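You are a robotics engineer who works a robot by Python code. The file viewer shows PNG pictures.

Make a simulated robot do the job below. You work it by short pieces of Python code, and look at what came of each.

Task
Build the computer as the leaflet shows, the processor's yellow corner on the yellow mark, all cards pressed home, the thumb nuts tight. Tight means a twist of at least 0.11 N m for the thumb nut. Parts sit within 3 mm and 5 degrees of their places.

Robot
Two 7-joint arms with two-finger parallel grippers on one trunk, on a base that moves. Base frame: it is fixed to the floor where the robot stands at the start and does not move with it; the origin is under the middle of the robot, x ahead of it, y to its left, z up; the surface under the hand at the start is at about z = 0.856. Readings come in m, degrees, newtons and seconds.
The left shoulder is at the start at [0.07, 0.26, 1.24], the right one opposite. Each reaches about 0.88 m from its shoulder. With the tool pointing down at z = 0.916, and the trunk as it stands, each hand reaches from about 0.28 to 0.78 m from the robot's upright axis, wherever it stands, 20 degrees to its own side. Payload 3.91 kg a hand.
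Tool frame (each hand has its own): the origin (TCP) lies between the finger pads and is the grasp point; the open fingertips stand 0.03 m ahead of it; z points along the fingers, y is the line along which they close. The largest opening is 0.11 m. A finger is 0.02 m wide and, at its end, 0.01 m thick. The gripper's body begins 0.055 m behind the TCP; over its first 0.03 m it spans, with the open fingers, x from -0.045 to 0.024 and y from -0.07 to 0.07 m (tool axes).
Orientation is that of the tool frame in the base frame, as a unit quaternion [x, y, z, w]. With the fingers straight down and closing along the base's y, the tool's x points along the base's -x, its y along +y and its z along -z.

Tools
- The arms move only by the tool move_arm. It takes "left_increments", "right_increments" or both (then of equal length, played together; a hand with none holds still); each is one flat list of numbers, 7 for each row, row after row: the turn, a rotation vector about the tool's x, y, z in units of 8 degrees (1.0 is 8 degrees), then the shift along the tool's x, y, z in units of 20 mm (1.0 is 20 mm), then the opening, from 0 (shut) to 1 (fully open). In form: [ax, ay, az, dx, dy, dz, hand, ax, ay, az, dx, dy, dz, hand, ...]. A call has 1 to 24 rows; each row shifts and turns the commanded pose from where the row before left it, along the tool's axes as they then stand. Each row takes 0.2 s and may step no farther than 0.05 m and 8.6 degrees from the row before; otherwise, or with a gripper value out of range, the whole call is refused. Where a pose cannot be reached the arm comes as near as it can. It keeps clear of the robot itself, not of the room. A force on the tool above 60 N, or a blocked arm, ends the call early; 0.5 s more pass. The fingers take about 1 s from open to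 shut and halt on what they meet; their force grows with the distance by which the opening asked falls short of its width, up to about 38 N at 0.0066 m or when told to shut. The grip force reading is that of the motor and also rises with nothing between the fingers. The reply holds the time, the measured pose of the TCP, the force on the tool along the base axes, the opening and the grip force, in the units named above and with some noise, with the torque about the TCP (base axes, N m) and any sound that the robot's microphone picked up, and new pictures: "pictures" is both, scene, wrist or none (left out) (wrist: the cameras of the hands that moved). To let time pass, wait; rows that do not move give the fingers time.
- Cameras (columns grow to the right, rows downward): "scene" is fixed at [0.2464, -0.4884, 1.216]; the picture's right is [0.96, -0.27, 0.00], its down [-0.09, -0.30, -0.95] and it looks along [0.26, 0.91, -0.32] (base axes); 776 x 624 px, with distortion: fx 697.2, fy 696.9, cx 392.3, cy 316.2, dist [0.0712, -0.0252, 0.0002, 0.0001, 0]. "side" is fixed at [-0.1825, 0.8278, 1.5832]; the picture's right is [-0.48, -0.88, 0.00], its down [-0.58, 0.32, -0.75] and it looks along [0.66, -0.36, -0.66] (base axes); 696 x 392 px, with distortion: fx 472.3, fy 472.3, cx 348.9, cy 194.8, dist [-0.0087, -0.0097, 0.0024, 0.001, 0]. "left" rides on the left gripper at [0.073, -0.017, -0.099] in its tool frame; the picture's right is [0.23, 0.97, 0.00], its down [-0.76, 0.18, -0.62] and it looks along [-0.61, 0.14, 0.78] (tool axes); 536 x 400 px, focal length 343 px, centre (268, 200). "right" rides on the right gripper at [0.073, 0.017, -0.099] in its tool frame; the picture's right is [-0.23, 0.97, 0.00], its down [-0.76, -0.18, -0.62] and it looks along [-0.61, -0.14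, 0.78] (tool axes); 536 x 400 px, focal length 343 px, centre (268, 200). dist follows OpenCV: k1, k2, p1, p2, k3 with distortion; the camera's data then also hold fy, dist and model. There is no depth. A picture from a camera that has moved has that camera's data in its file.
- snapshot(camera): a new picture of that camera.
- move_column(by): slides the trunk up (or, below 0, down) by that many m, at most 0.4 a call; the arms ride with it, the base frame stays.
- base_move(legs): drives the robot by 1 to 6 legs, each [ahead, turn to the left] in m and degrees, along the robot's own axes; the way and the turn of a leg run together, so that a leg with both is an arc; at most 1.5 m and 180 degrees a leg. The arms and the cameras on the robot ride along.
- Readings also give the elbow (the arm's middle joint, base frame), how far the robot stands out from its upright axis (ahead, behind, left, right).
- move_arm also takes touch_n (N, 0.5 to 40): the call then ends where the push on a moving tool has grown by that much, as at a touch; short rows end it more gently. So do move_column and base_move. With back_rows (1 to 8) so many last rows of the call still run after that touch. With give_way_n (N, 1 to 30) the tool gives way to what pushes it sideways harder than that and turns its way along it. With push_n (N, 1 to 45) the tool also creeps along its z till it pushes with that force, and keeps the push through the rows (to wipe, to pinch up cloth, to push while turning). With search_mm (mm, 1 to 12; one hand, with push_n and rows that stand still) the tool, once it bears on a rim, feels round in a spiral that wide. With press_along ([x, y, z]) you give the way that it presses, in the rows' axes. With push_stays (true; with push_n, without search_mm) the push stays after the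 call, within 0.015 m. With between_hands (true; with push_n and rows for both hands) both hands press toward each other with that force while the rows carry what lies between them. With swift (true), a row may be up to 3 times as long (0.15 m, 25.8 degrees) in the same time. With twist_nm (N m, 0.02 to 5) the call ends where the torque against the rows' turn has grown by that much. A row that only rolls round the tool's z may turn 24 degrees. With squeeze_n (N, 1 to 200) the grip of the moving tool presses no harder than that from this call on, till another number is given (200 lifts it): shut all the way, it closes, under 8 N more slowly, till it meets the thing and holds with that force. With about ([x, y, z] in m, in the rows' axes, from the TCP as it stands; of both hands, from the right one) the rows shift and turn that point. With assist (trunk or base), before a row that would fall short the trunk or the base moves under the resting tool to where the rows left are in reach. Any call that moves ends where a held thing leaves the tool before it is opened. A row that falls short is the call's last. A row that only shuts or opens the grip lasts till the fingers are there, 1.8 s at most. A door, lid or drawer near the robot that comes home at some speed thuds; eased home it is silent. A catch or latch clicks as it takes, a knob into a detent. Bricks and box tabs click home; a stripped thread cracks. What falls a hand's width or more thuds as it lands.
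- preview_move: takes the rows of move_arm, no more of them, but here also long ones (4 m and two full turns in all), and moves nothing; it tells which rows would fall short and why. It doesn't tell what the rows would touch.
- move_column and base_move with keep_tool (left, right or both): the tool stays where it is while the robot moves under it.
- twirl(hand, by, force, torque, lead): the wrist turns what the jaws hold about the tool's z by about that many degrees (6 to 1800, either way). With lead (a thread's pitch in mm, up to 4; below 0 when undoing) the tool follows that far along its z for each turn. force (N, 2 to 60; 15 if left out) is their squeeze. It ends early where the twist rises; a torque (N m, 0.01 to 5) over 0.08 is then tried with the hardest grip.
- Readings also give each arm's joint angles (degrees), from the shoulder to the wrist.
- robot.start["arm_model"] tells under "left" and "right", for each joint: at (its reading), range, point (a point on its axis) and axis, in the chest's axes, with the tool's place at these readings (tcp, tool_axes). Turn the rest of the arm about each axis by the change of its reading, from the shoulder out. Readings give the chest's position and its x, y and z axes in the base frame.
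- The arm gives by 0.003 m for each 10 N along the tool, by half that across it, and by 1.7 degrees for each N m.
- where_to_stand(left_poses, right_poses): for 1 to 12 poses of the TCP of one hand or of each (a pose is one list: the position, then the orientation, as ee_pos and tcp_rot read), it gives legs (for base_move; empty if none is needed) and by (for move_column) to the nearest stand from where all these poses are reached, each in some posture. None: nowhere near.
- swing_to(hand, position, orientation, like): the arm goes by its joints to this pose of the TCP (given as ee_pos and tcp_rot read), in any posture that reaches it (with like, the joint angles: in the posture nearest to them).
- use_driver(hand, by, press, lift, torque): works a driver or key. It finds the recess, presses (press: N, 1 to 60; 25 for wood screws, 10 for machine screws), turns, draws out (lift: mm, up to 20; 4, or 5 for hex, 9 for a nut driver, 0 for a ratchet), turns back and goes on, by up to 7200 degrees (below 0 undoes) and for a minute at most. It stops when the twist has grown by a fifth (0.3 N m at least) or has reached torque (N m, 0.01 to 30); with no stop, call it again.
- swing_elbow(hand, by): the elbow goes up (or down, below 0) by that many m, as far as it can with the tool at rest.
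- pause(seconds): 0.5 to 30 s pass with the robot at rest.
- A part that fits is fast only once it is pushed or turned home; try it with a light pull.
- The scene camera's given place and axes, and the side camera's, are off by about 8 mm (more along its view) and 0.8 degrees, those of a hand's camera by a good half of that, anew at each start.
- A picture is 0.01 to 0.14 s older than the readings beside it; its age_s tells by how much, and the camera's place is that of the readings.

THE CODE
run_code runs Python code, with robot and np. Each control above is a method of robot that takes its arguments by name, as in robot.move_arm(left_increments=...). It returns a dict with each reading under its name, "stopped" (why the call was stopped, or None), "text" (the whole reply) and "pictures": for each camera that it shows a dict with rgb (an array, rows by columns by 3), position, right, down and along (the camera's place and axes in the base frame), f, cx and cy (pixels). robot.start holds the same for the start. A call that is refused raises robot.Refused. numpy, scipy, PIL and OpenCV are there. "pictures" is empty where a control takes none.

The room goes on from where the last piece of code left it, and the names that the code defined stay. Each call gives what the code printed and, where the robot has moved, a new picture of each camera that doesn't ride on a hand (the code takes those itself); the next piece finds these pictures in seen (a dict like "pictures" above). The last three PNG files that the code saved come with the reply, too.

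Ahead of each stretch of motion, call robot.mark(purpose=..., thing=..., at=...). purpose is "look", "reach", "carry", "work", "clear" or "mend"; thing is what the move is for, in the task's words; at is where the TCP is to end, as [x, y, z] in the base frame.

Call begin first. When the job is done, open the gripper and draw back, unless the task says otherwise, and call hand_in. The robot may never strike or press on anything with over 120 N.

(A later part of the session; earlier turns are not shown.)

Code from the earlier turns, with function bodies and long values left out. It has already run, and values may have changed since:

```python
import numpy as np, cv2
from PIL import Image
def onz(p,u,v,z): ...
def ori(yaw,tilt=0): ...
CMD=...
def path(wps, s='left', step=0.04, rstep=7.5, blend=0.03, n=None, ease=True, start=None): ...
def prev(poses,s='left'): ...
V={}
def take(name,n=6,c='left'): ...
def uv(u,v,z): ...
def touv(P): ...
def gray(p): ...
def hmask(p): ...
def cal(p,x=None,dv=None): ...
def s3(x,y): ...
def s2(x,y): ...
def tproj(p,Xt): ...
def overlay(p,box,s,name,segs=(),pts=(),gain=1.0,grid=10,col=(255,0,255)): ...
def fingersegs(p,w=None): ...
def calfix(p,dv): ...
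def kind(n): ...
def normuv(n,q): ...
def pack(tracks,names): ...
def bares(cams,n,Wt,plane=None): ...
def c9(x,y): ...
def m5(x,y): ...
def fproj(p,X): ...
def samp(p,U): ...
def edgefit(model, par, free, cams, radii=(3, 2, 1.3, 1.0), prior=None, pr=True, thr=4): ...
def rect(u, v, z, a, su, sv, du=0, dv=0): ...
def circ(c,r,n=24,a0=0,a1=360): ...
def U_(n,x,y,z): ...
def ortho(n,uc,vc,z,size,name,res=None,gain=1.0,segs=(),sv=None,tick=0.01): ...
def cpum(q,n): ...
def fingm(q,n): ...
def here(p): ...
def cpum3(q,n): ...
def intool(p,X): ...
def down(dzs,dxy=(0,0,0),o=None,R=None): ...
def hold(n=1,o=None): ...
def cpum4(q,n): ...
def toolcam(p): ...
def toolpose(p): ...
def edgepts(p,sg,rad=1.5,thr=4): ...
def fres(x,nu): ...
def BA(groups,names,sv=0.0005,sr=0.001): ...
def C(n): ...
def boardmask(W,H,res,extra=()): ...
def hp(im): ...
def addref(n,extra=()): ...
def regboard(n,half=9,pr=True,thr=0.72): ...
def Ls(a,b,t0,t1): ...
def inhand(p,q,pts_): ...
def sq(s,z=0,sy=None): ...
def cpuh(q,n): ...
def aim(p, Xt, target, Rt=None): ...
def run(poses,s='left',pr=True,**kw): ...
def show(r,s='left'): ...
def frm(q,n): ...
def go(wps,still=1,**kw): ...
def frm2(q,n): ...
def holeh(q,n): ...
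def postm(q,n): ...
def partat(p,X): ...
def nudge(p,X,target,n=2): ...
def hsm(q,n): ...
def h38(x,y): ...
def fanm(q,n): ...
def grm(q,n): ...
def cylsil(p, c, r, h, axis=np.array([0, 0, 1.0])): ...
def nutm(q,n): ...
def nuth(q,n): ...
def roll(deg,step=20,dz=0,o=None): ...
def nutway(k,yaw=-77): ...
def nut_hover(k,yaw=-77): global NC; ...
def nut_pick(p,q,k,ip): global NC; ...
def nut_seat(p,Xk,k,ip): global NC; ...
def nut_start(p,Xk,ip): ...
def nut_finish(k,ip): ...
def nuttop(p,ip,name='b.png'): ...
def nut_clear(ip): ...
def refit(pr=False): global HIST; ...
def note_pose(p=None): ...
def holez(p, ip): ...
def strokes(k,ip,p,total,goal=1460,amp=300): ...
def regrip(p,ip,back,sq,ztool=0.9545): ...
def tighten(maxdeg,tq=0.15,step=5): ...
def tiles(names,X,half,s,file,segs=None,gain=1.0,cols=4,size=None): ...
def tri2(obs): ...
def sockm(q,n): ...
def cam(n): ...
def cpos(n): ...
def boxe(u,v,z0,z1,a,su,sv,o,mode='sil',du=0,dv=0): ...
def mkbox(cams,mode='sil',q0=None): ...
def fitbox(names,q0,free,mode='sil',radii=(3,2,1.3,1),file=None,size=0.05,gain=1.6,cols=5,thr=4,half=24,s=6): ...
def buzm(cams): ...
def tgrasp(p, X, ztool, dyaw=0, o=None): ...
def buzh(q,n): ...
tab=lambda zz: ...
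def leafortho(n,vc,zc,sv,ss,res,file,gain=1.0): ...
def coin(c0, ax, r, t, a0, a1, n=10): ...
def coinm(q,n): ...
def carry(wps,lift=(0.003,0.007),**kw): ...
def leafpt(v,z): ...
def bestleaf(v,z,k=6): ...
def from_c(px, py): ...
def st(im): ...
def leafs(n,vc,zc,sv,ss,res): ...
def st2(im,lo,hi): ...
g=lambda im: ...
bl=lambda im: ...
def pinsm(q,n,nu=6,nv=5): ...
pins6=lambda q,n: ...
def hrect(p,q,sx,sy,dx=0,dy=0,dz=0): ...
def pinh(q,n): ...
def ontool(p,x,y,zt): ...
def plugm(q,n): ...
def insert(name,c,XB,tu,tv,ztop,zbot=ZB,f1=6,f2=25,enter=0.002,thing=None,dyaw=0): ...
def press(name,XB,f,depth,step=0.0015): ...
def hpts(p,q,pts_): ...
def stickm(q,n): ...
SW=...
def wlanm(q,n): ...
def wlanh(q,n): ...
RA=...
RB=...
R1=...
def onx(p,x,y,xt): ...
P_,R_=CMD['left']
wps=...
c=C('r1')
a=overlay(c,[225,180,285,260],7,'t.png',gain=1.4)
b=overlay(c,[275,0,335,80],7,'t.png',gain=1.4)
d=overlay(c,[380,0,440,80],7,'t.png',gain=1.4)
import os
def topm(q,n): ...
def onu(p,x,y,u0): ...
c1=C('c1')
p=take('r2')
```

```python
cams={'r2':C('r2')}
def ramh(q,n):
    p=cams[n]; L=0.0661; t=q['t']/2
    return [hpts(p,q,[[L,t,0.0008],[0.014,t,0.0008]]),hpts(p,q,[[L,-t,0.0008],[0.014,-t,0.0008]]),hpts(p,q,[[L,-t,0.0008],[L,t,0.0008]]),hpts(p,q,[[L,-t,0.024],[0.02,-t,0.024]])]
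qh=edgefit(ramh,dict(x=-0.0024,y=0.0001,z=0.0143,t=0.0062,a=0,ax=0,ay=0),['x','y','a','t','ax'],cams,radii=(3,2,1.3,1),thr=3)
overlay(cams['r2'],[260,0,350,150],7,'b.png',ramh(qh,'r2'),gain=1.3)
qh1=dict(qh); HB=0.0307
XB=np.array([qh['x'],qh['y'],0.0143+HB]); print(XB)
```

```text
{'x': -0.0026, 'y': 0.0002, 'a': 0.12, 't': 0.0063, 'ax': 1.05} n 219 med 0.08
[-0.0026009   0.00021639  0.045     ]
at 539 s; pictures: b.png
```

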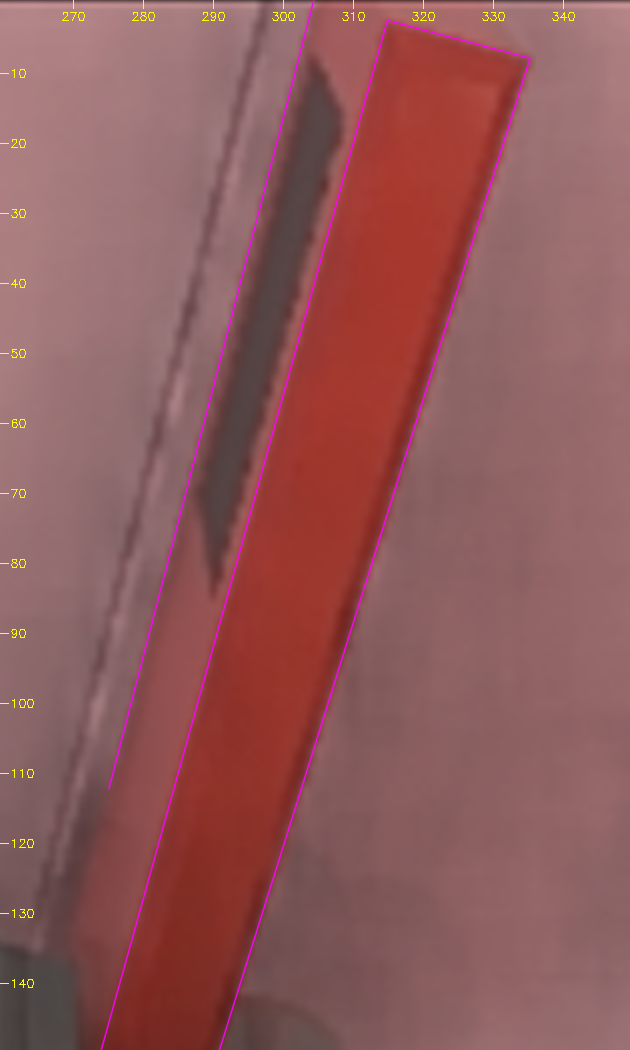

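```python
robot.mark(purpose="carry",thing="memory stick",at=uv(RA['u'],RA['v']+0.0026,0.9135).tolist())
r=run(down([-0.003,-0.008,-0.016,-0.018,-0.010]))
take('scene_r3',8,'scene'); p=take('r3',3); take('side_r3',8,'side')
S_=C('scene_r3'); c=C('r3')
key=hpts(c,qh,[[0.0103,0,0.026],[0.0103,0,0.036]])
overlay(S_,[390,285,475,365],13,'a.png',[key],gain=1.2)
print(kind('side_r3'))
```

```text
t=540.8 uv=[0.5933 0.1899 0.9553] ypr=[-76.93, 0.07, 0.09] dP=[-0.8 -0.6 -0. ] F=[0.2, -0.5, -0.9] T=[-0.02, 0.02, 0.02] w=0.005 g=38.0 q=[84.5, 49.8, -112.4, 101.9, -64.5, -8.9, 69.8]
side
at 541 s; pictures: scene, side, a.png
```

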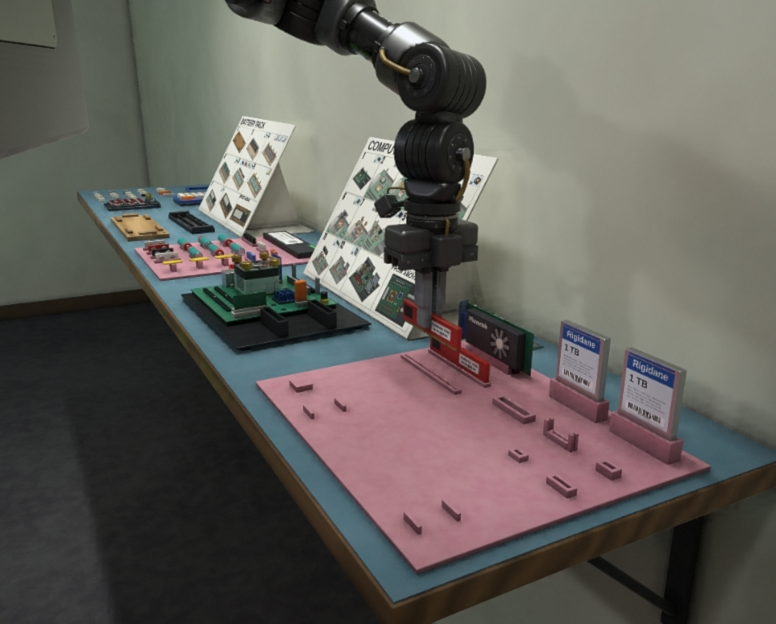

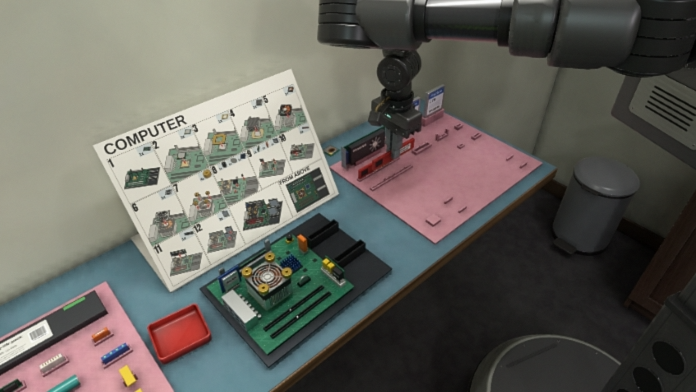

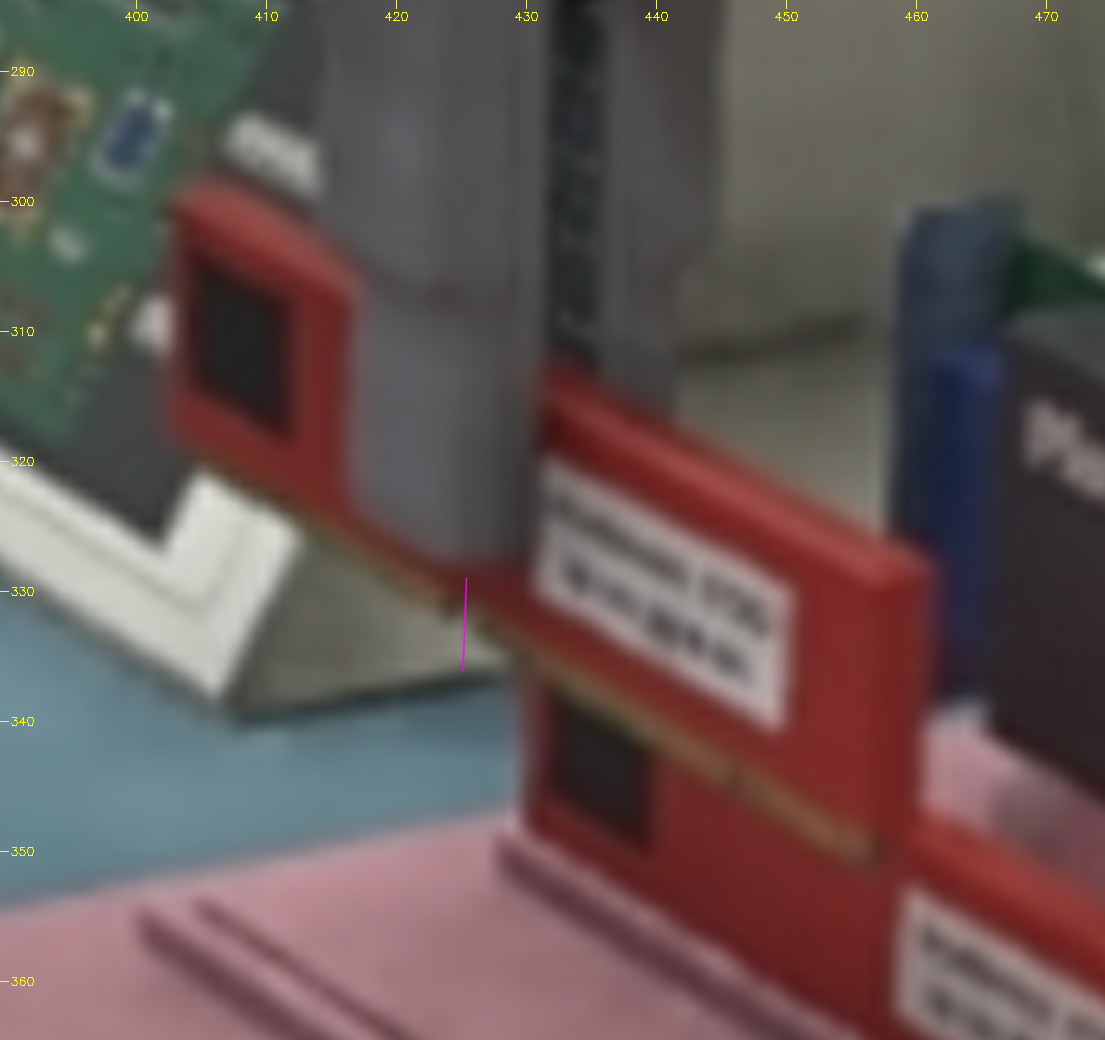

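```python
Rw=ori(-77+1.72); tgt=uv(RA['u'],RA['v'],0.873+0.006)-Rw@XB
P_,R_=CMD['left']
wps=[(P_+[0,0,0.022],None,None),(uv(0.45,0.38,0.988),Rw,None),(np.r_[tgt[:2],0.986],Rw,None),(tgt,Rw,None)]
ps=path(wps,step=0.045,blend=0.06); prev(ps[:24])
go(wps,still=2)
p=take('r4'); here(p); c=regboard('r4'); print(partat(c,XB),RA['u'],RA['v'])
RAt=dict(RA,z=0.873)
overlay(c,[0,0,536,400],2.4,'a.png',sockm(RAt,0),grid=50)
overlay(c,[260,0,350,150],7,'b.png',sockm(RAt,0),gain=1.4)
```

```text
every row is in reach
t=544.9 uv=[0.4451 0.5922 0.9241] ypr=[-75.14, -0.16, -0.02] dP=[ 2.1 -1.4  0.1] F=[-0.4, -0.8, 0.2] T=[0.0, -0.01, -0.01] w=0.005 g=37.8 q=[76.8, 97.2, -123.8, 88.5, -43.2, 2.8, 12.8]
tool uv [0.4453 0.5929 0.9239] [-7.513e+01 -4.000e-02  7.000e-02] err vs cmd (uv mm) [ 2.3 -0.7 -0.1]
reg r4 n 25 inl 23 med 0.26 shift uv mm [-1.59  0.56 -0.48] rot [ 0.02  0.02 -0.03] tool [0.4437 0.5935 0.9234] [-7.517e+01 -1.000e-02  6.000e-02]
[0.44408223 0.59085425 0.87841463] 0.44336892248232096 0.591031840232159
at 545 s; pictures: scene, side, a.png, b.png
```

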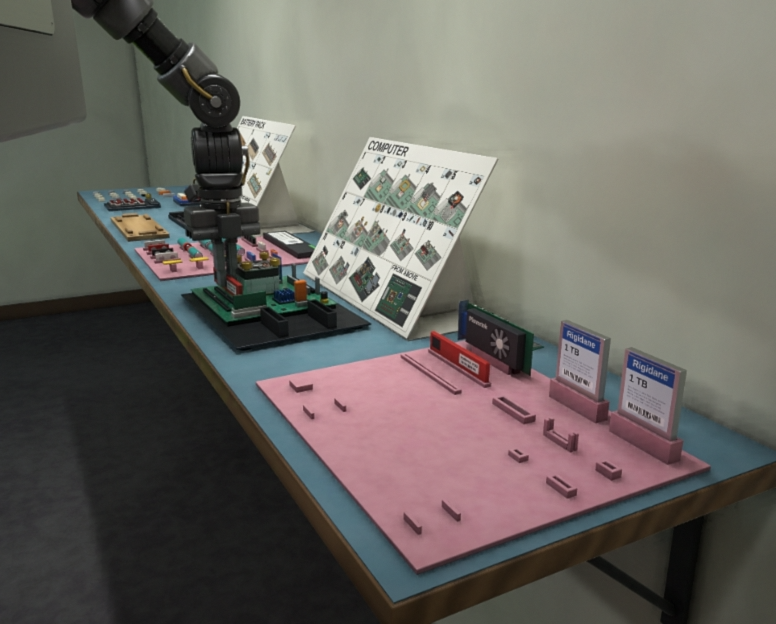

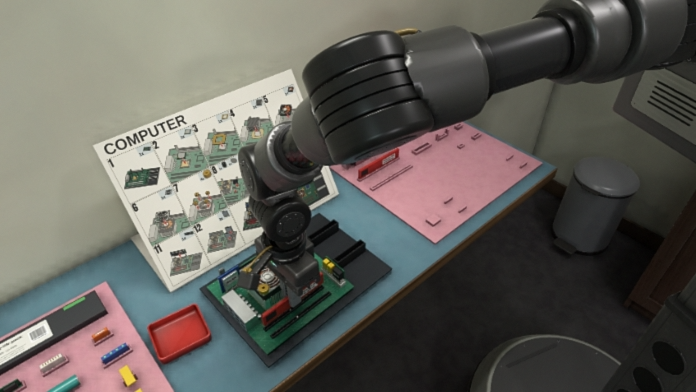

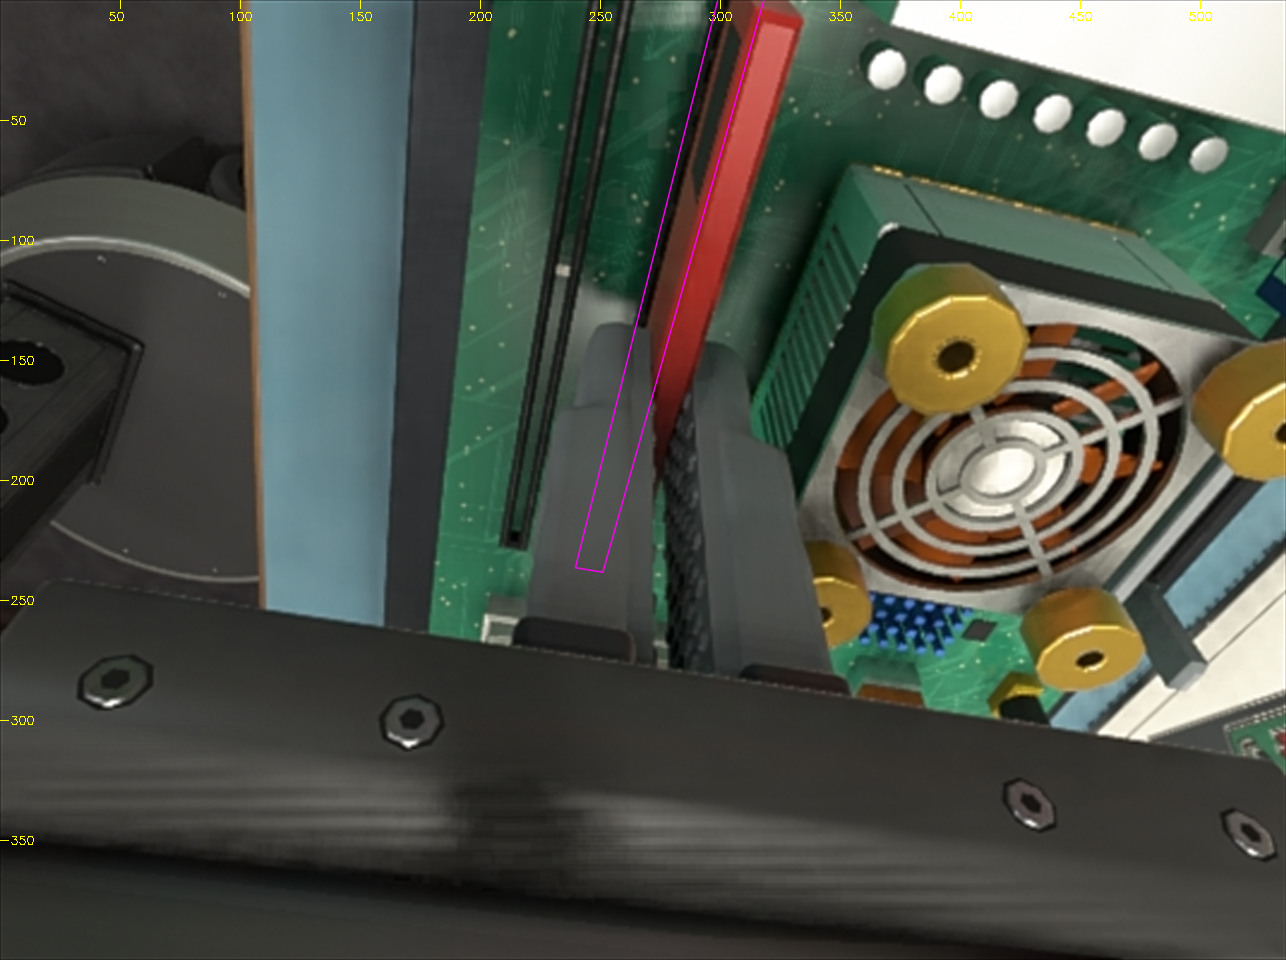

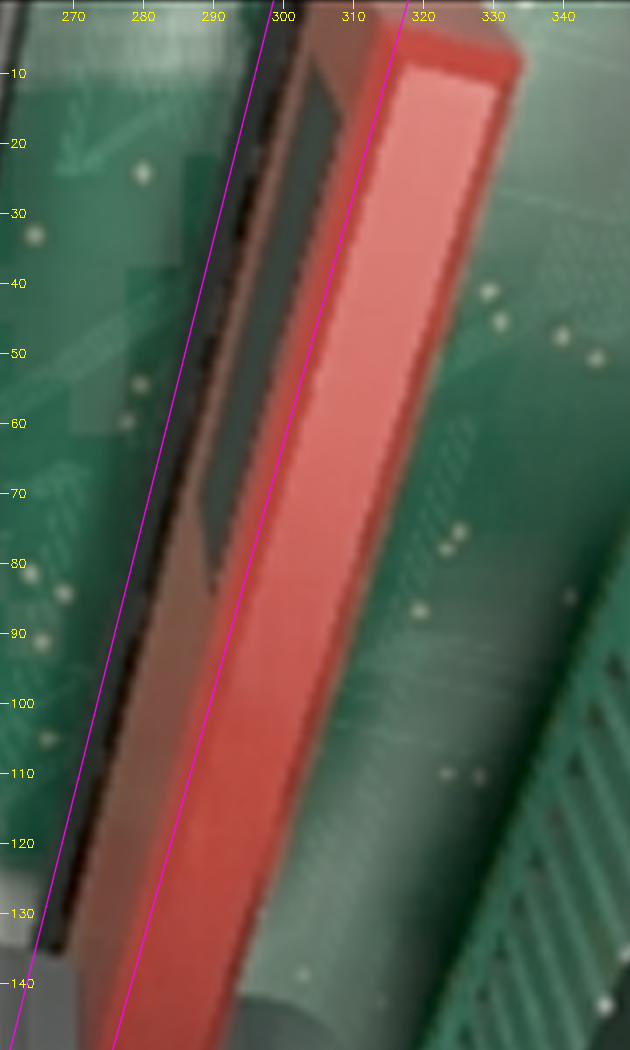

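```python
note_pose(V['r4'])
r,c,b=insert('r5',c,XB,RA['u'],RA['v'],0.873,f1=9)
overlay(c,[260,0,350,150],7,'b.png',sockm(RAt,0),gain=1.4)
take('scene_r5',8,'scene'); overlay(C('scene_r5'),[195,255,275,320],13,'c.png',gain=1.4)
```

```text
refit [ 0.6 -0.1 -0.1] [-0.   -0.02 -0.02]
corr mm [-0.71  0.18] to go 10.0
t=547.4 uv=[0.4422 0.5935 0.9149] ypr=[-75.05, -0.09, 0.07] dP=[-0.8 -0.1  0. ] F=[0.1, 0.0, 2.5] T=[0.0, 0.01, -0.03] w=0.005 g=38.3 q=[75.6, 95.9, -125.4, 87.5, -40.3, 3.4, 13.5]
   > heard: snap
   > stopped in row 9 (left hand): the force on the tool changed by as much as was asked; the commanded pose now lies on the row's line, as far along as the tool got
reg r5 n 26 inl 20 med 0.25 shift uv mm [ 0.24  0.02 -0.79] rot [ 0.03  0.03 -0.07] tool [0.4432 0.594  0.9137] [-7.515e+01  1.000e-02  2.000e-02]
bottom at [0.4435 0.5914 0.8687] target 0.4434 0.591
at 547 s; pictures: scene, side, b.png, c.png
```

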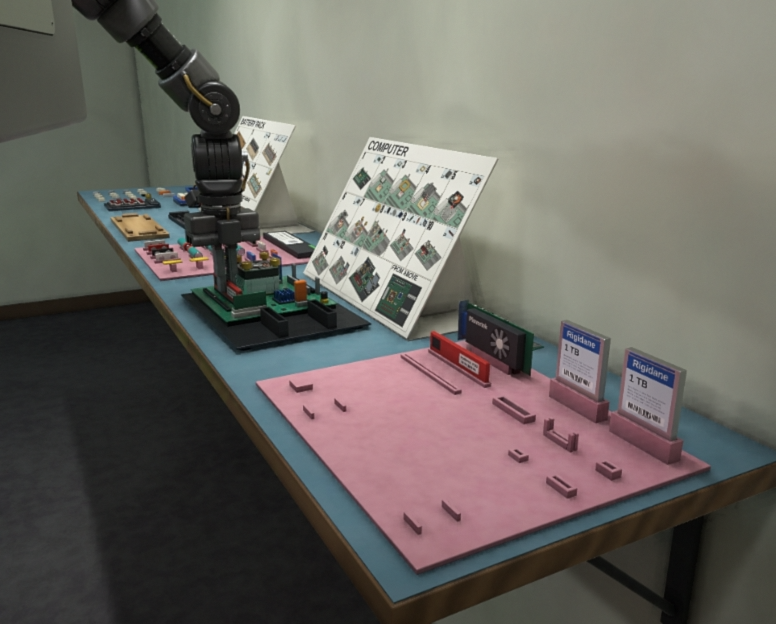

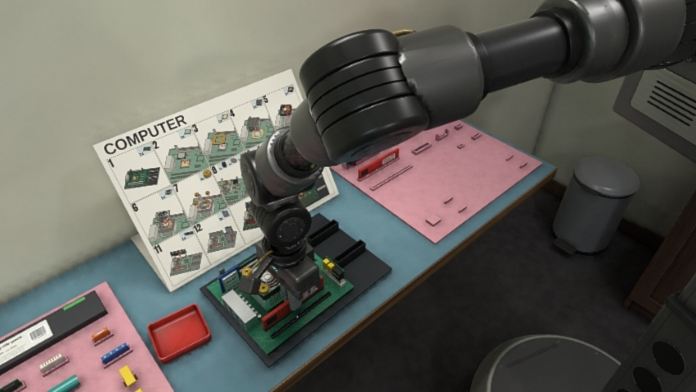

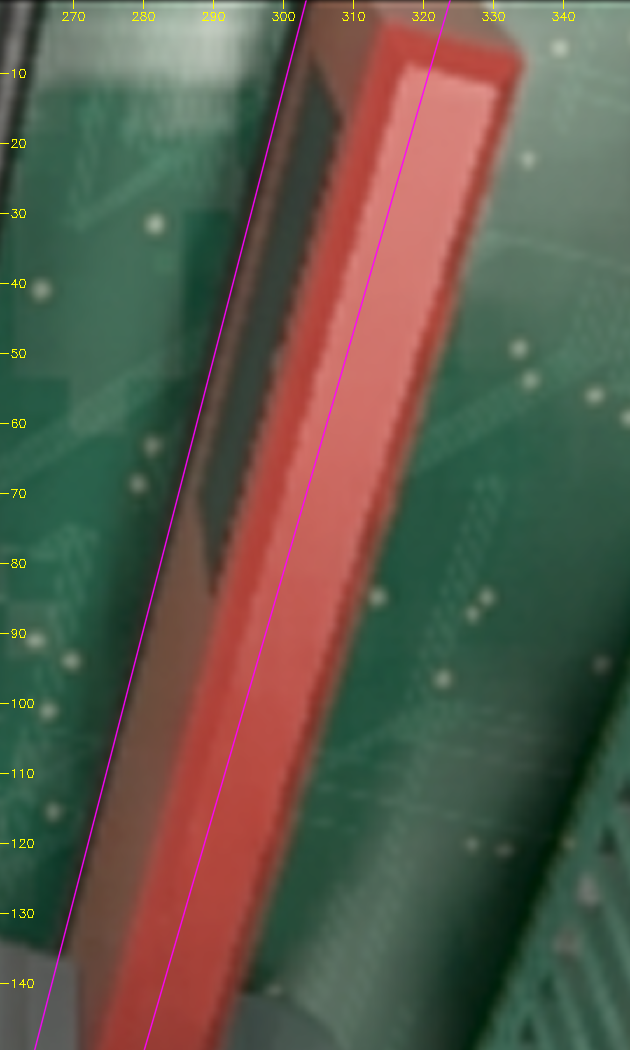

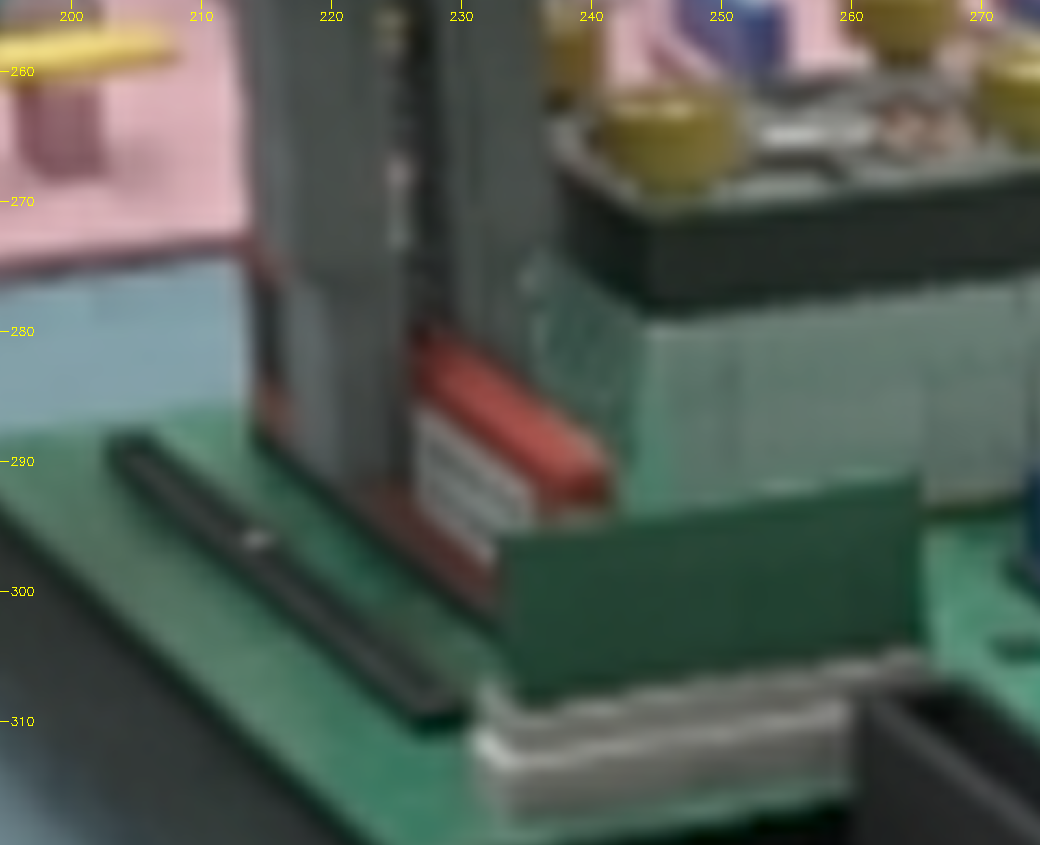

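```python
robot.mark(purpose="clear",thing="memory stick",at=uv(RA['u'],RA['v'],0.97).tolist())
run(hold(1,0.10))
HIST=[]; note_pose()
P_,R_=CMD['left']
robot.mark(purpose="reach",thing="second memory stick",at=uv(0.6388,0.1895,0.902).tolist())
wps=[(P_+[0,0,0.072],None,0.10),(uv(0.50,0.42,0.985),ori(-77),0.19),(uv(0.6380,0.1895,0.978),ori(-77),0.19),(uv(0.6380,0.1895,0.930),ori(-77),0.19)]
prev(path(wps,step=0.045,blend=0.06))
go(wps,still=2)
p=take('s1'); here(p); note_pose(p)
c=C('s1')
q=edgefit(topm,dict(u=0.6388,v=0.1872,z=0.8865,a=0,su=0.0063,sv=0.133),['u','v','a','su'],{'s1':c},radii=(4,3,2,1.3,1))
overlay(c,[0,0,536,400],2.4,'a.png',topm(q,0),grid=50)
```

```text
t=548.2 uv=[0.4424 0.5933 0.9131] ypr=[-75.05, -0.07, -0.09] dP=[-0.6 -0.4 -1.8] F=[1.1, 0.0, -0.7] T=[0.01, 0.01, 0.03] w=0.011 g=0.2 q=[75.5, 95.9, -125.6, 87.4, -39.9, 3.4, 13.5]
refit [-0.6 -0.4 -1.8] [-0.09  0.09  0.26]
every row is in reach
t=552.1 uv=[0.6384 0.1881 0.9309] ypr=[-77.34, 0.09, -0.07] dP=[ 0.4 -1.4  0.9] F=[-0.1, 1.1, -0.6] T=[0.01, -0.02, 0.0] w=0.0213 g=0.1 q=[77.6, 46.2, -106.0, 86.7, -64.6, -7.2, 58.9]
tool uv [0.6378 0.1884 0.9307] [-7.73e+01  1.00e-01 -5.00e-02] err vs cmd (uv mm) [-0.2 -1.1  0.7]
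refit [-0.5 -0.8  0.4] [-0.01 -0.   -0.12]
{'u': 0.6393, 'v': 0.1856, 'a': -0.31, 'su': 0.0065} n 255 med 0.13
at 552 s; pictures: scene, side, a.png
```

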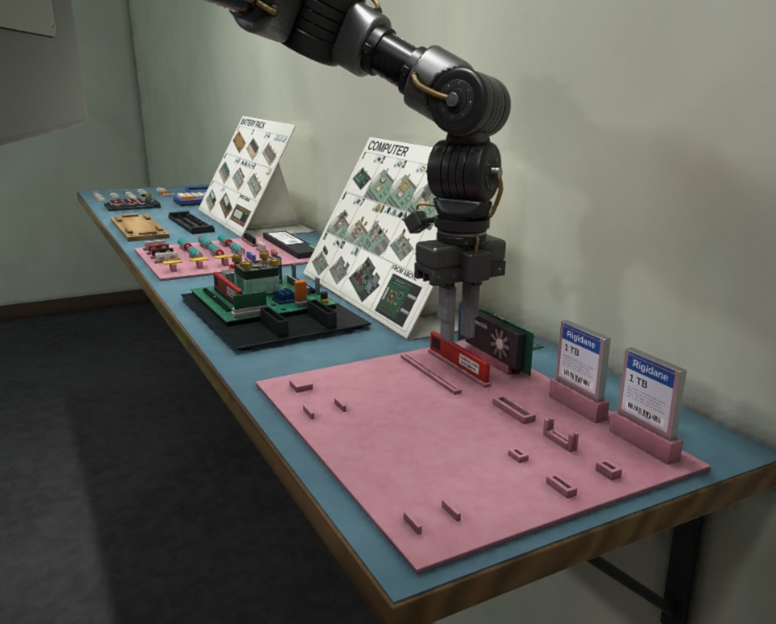

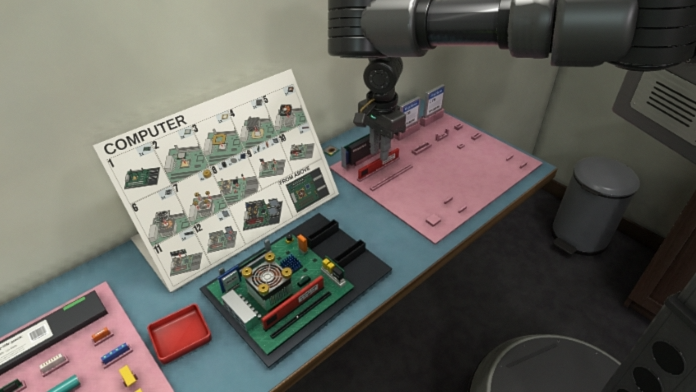

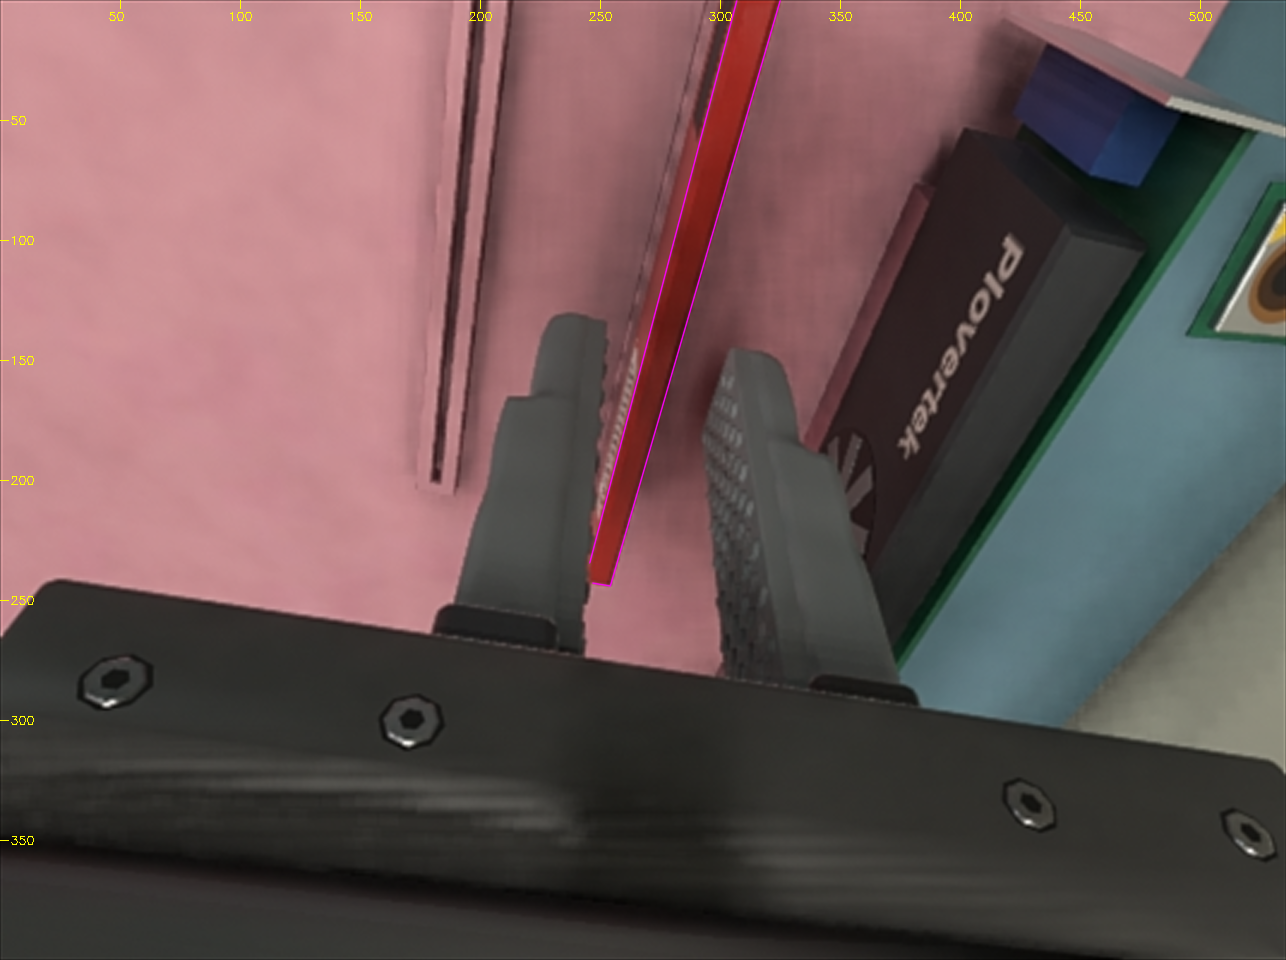

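```python
run(tgrasp(c,uv(q['u'],0.1858+0.0038,0.8865),0.017))
r=run(hold(1,0.0))
p=take('s2'); here(p); note_pose(p)
cams={'s2':C('s2')}; zt=touv(cams['s2']['tool'][0])[2]-0.8863
qh=edgefit(ramh,dict(qh1,x=-0.0035,z=zt),['x','y','a','t','ax'],cams,radii=(4,3,2,1.3,1),thr=3)
overlay(cams['s2'],[260,0,350,150],7,'c.png',ramh(qh,'s2'),gain=1.3)
XB=np.array([qh['x'],qh['y'],zt+HB]); print(XB)
assert 0.004<r['left_gripper_width']<0.007 and abs(qh['a'])<0.6
Rw=ori(-77+1.72); tgt=uv(RB['u']-0.0005,RB['v'],0.873+0.007)-Rw@XB
robot.mark(purpose="carry",thing="second memory stick",at=(tgt-[0,0,0.0116]).tolist())
P_,R_=CMD['left']
wps=[(P_+[0,0,0.075],None,None),(uv(0.43,0.38,0.988),Rw,None),(np.r_[tgt[:2],0.986],Rw,None),(tgt+[0,0,0.006],Rw,None)]
carry(wps)
p=take('s4'); here(p); c=regboard('s4'); print(partat(c,XB),RB['u'],RB['v'])
RBt=dict(RB,z=0.873)
overlay(c,[0,0,536,400],2.4,'a.png',sockm(RBt,0),grid=50)
take('scene_s4',8,'scene'); overlay(C('scene_s4'),[185,250,265,320],13,'b.png',gain=1.4)
```

```text
move uv mm [  1.5   1.2 -27.2]
t=553.6 uv=[0.6384 0.1891 0.9034] ypr=[-77.34, 0.09, -0.07] dP=[-0.5 -0.8  0.2] F=[-0.4, 0.1, 0.4] T=[0.0, 0.0, -0.01] w=0.0213 g=0.1 q=[74.6, 44.7, -106.4, 82.6, -61.6, -7.5, 56.4]
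t=554.4 uv=[0.6385 0.1892 0.9026] ypr=[-77.34, 0.09, -0.07] dP=[-0.4 -0.7 -0.6] F=[-0.3, -0.1, -0.5] T=[-0.03, -0.02, 0.01] w=0.0051 g=37.8 q=[74.5, 44.8, -106.3, 82.8, -61.6, -7.6, 56.4]
tool uv [0.639  0.1896 0.9029] [-7.725e+01  4.000e-02 -2.000e-02] err vs cmd (uv mm) [ 0.1 -0.4 -0.3]
refit [-0.  -0.2 -0.1] [ 0.01  0.01 -0.03]
{'x': -0.0032, 'y': 0.0002, 'a': 0.02, 't': 0.0063, 'ax': 0.6} n 212 med 0.07
[-0.00315743  0.00021424  0.04730042]
t=559.1 uv=[0.4245 0.5949 0.93  ] ypr=[-75.21, -0.11, 0.23] dP=[ 2.   1.2 -3.3] F=[0.2, 0.4, -0.5] T=[0.0, 0.01, 0.01] w=0.0051 g=38.4 q=[71.7, 100.8, -118.1, 92.5, -43.6, 1.6, 12.2]
tool uv [0.4239 0.5951 0.9299] [-7.519e+01 -3.000e-02  1.800e-01] err vs cmd (uv mm) [ 1.4  1.5 -3.4]
reg s4 n 22 inl 19 med 0.29 shift uv mm [-0.11 -0.21 -0.29] rot [-0.  -0.  -0.1] tool [0.4238 0.5949 0.9296] [-7.529e+01 -3.000e-02  1.800e-01]
[0.42427543 0.59174985 0.8822745 ] 0.42331738805462854 0.5904589390371191
at 559 s; pictures: scene, side, c.png, a.png, b.png
```

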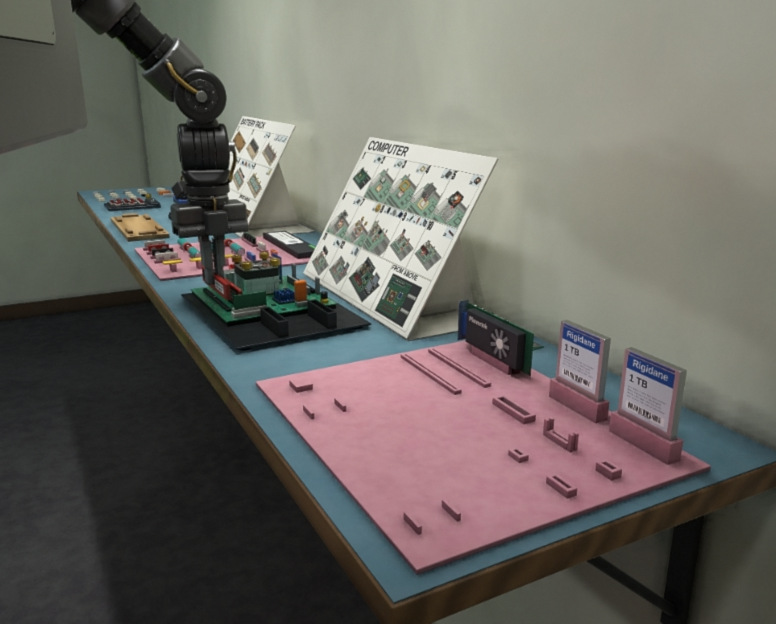

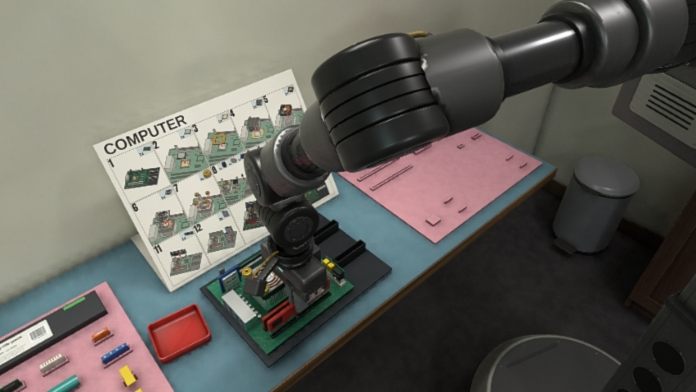

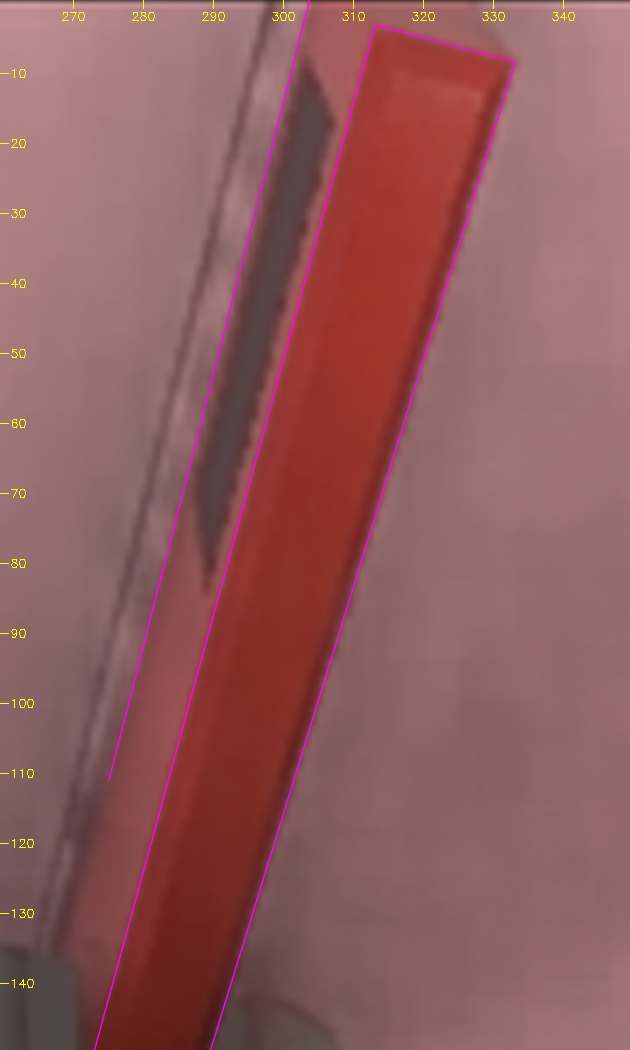

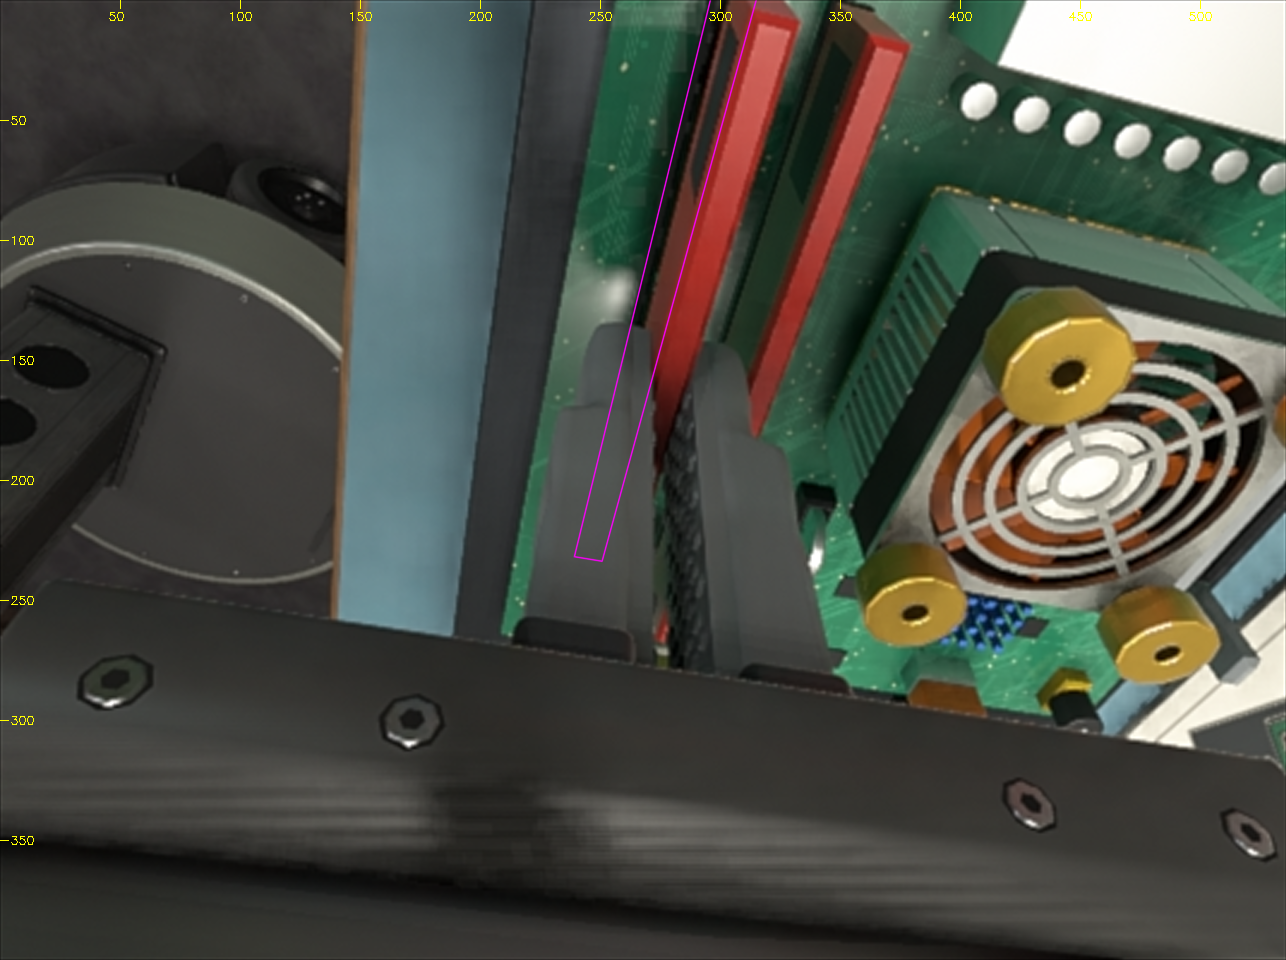

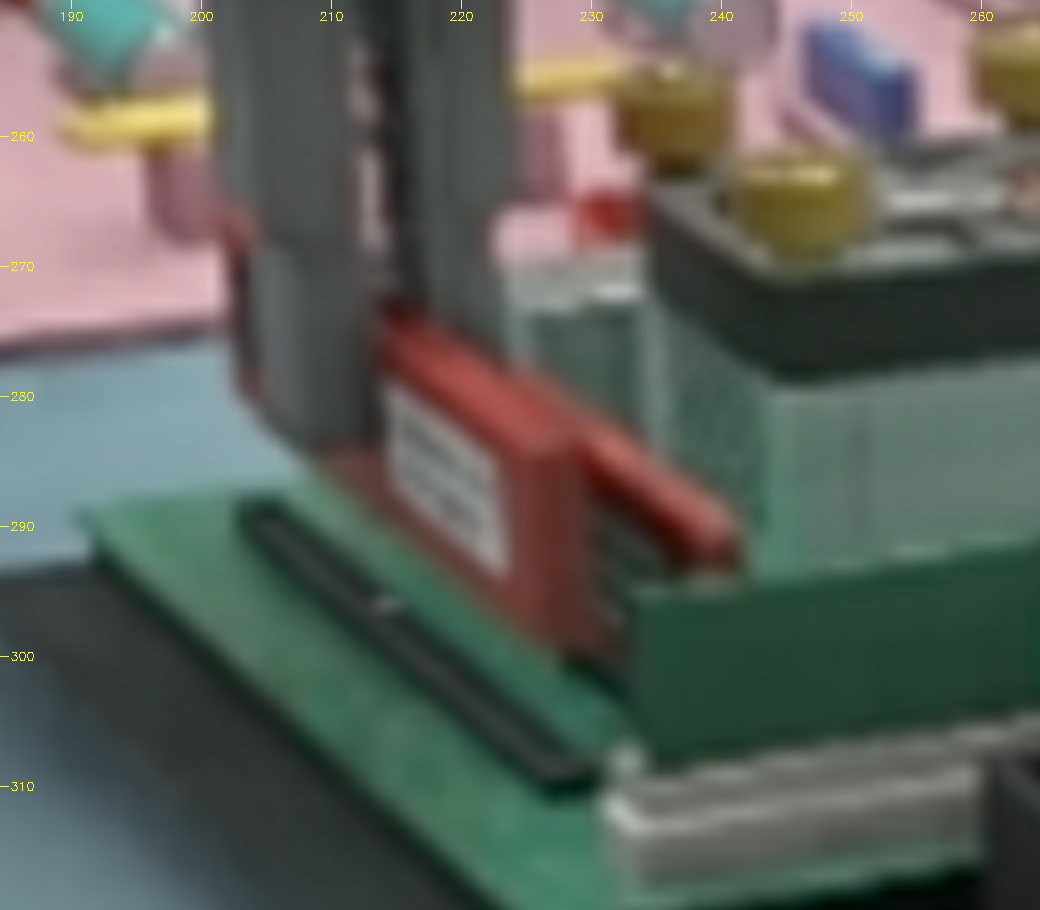

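```python
note_pose(V['s4'])
r,c,b=insert('s5',c,XB,RB['u'],RB['v']+0.0002,0.873,f1=10)
overlay(c,[230,0,400,200],5,'b.png',sockm(RBt,0),gain=1.4)
take('scene_s5',8,'scene'); overlay(C('scene_s5'),[185,250,265,320],13,'c.png',gain=1.4)
```

```text
refit [ 0.5  0.5 -1.3] [-0.06 -0.1  -0.05]
corr mm [-0.96 -1.09] to go 13.8
t=561.7 uv=[0.4235 0.5935 0.9189] ypr=[-75.3, -0.54, 0.42] dP=[1.4 0.4 0. ] F=[-0.5, 0.8, 0.0] T=[0.04, -0.03, 0.01] w=0.0051 g=37.8 q=[70.7, 99.6, -120.5, 91.6, -39.9, 2.3, 12.7]
   > stopped in row 9 (left hand): the force on the tool changed by as much as was asked; the commanded pose now lies on the row's line, as far along as the tool got
reg s5 n 19 inl 13 med 0.39 shift uv mm [-0.24  0.37 -1.52] rot [ 0.01  0.01 -0.07] tool [0.423  0.5939 0.9174] [-75.38  -0.48   0.42]
bottom at [0.4237 0.5904 0.8701] target 0.4233 0.5907
at 562 s; pictures: scene, side, b.png, c.png
```

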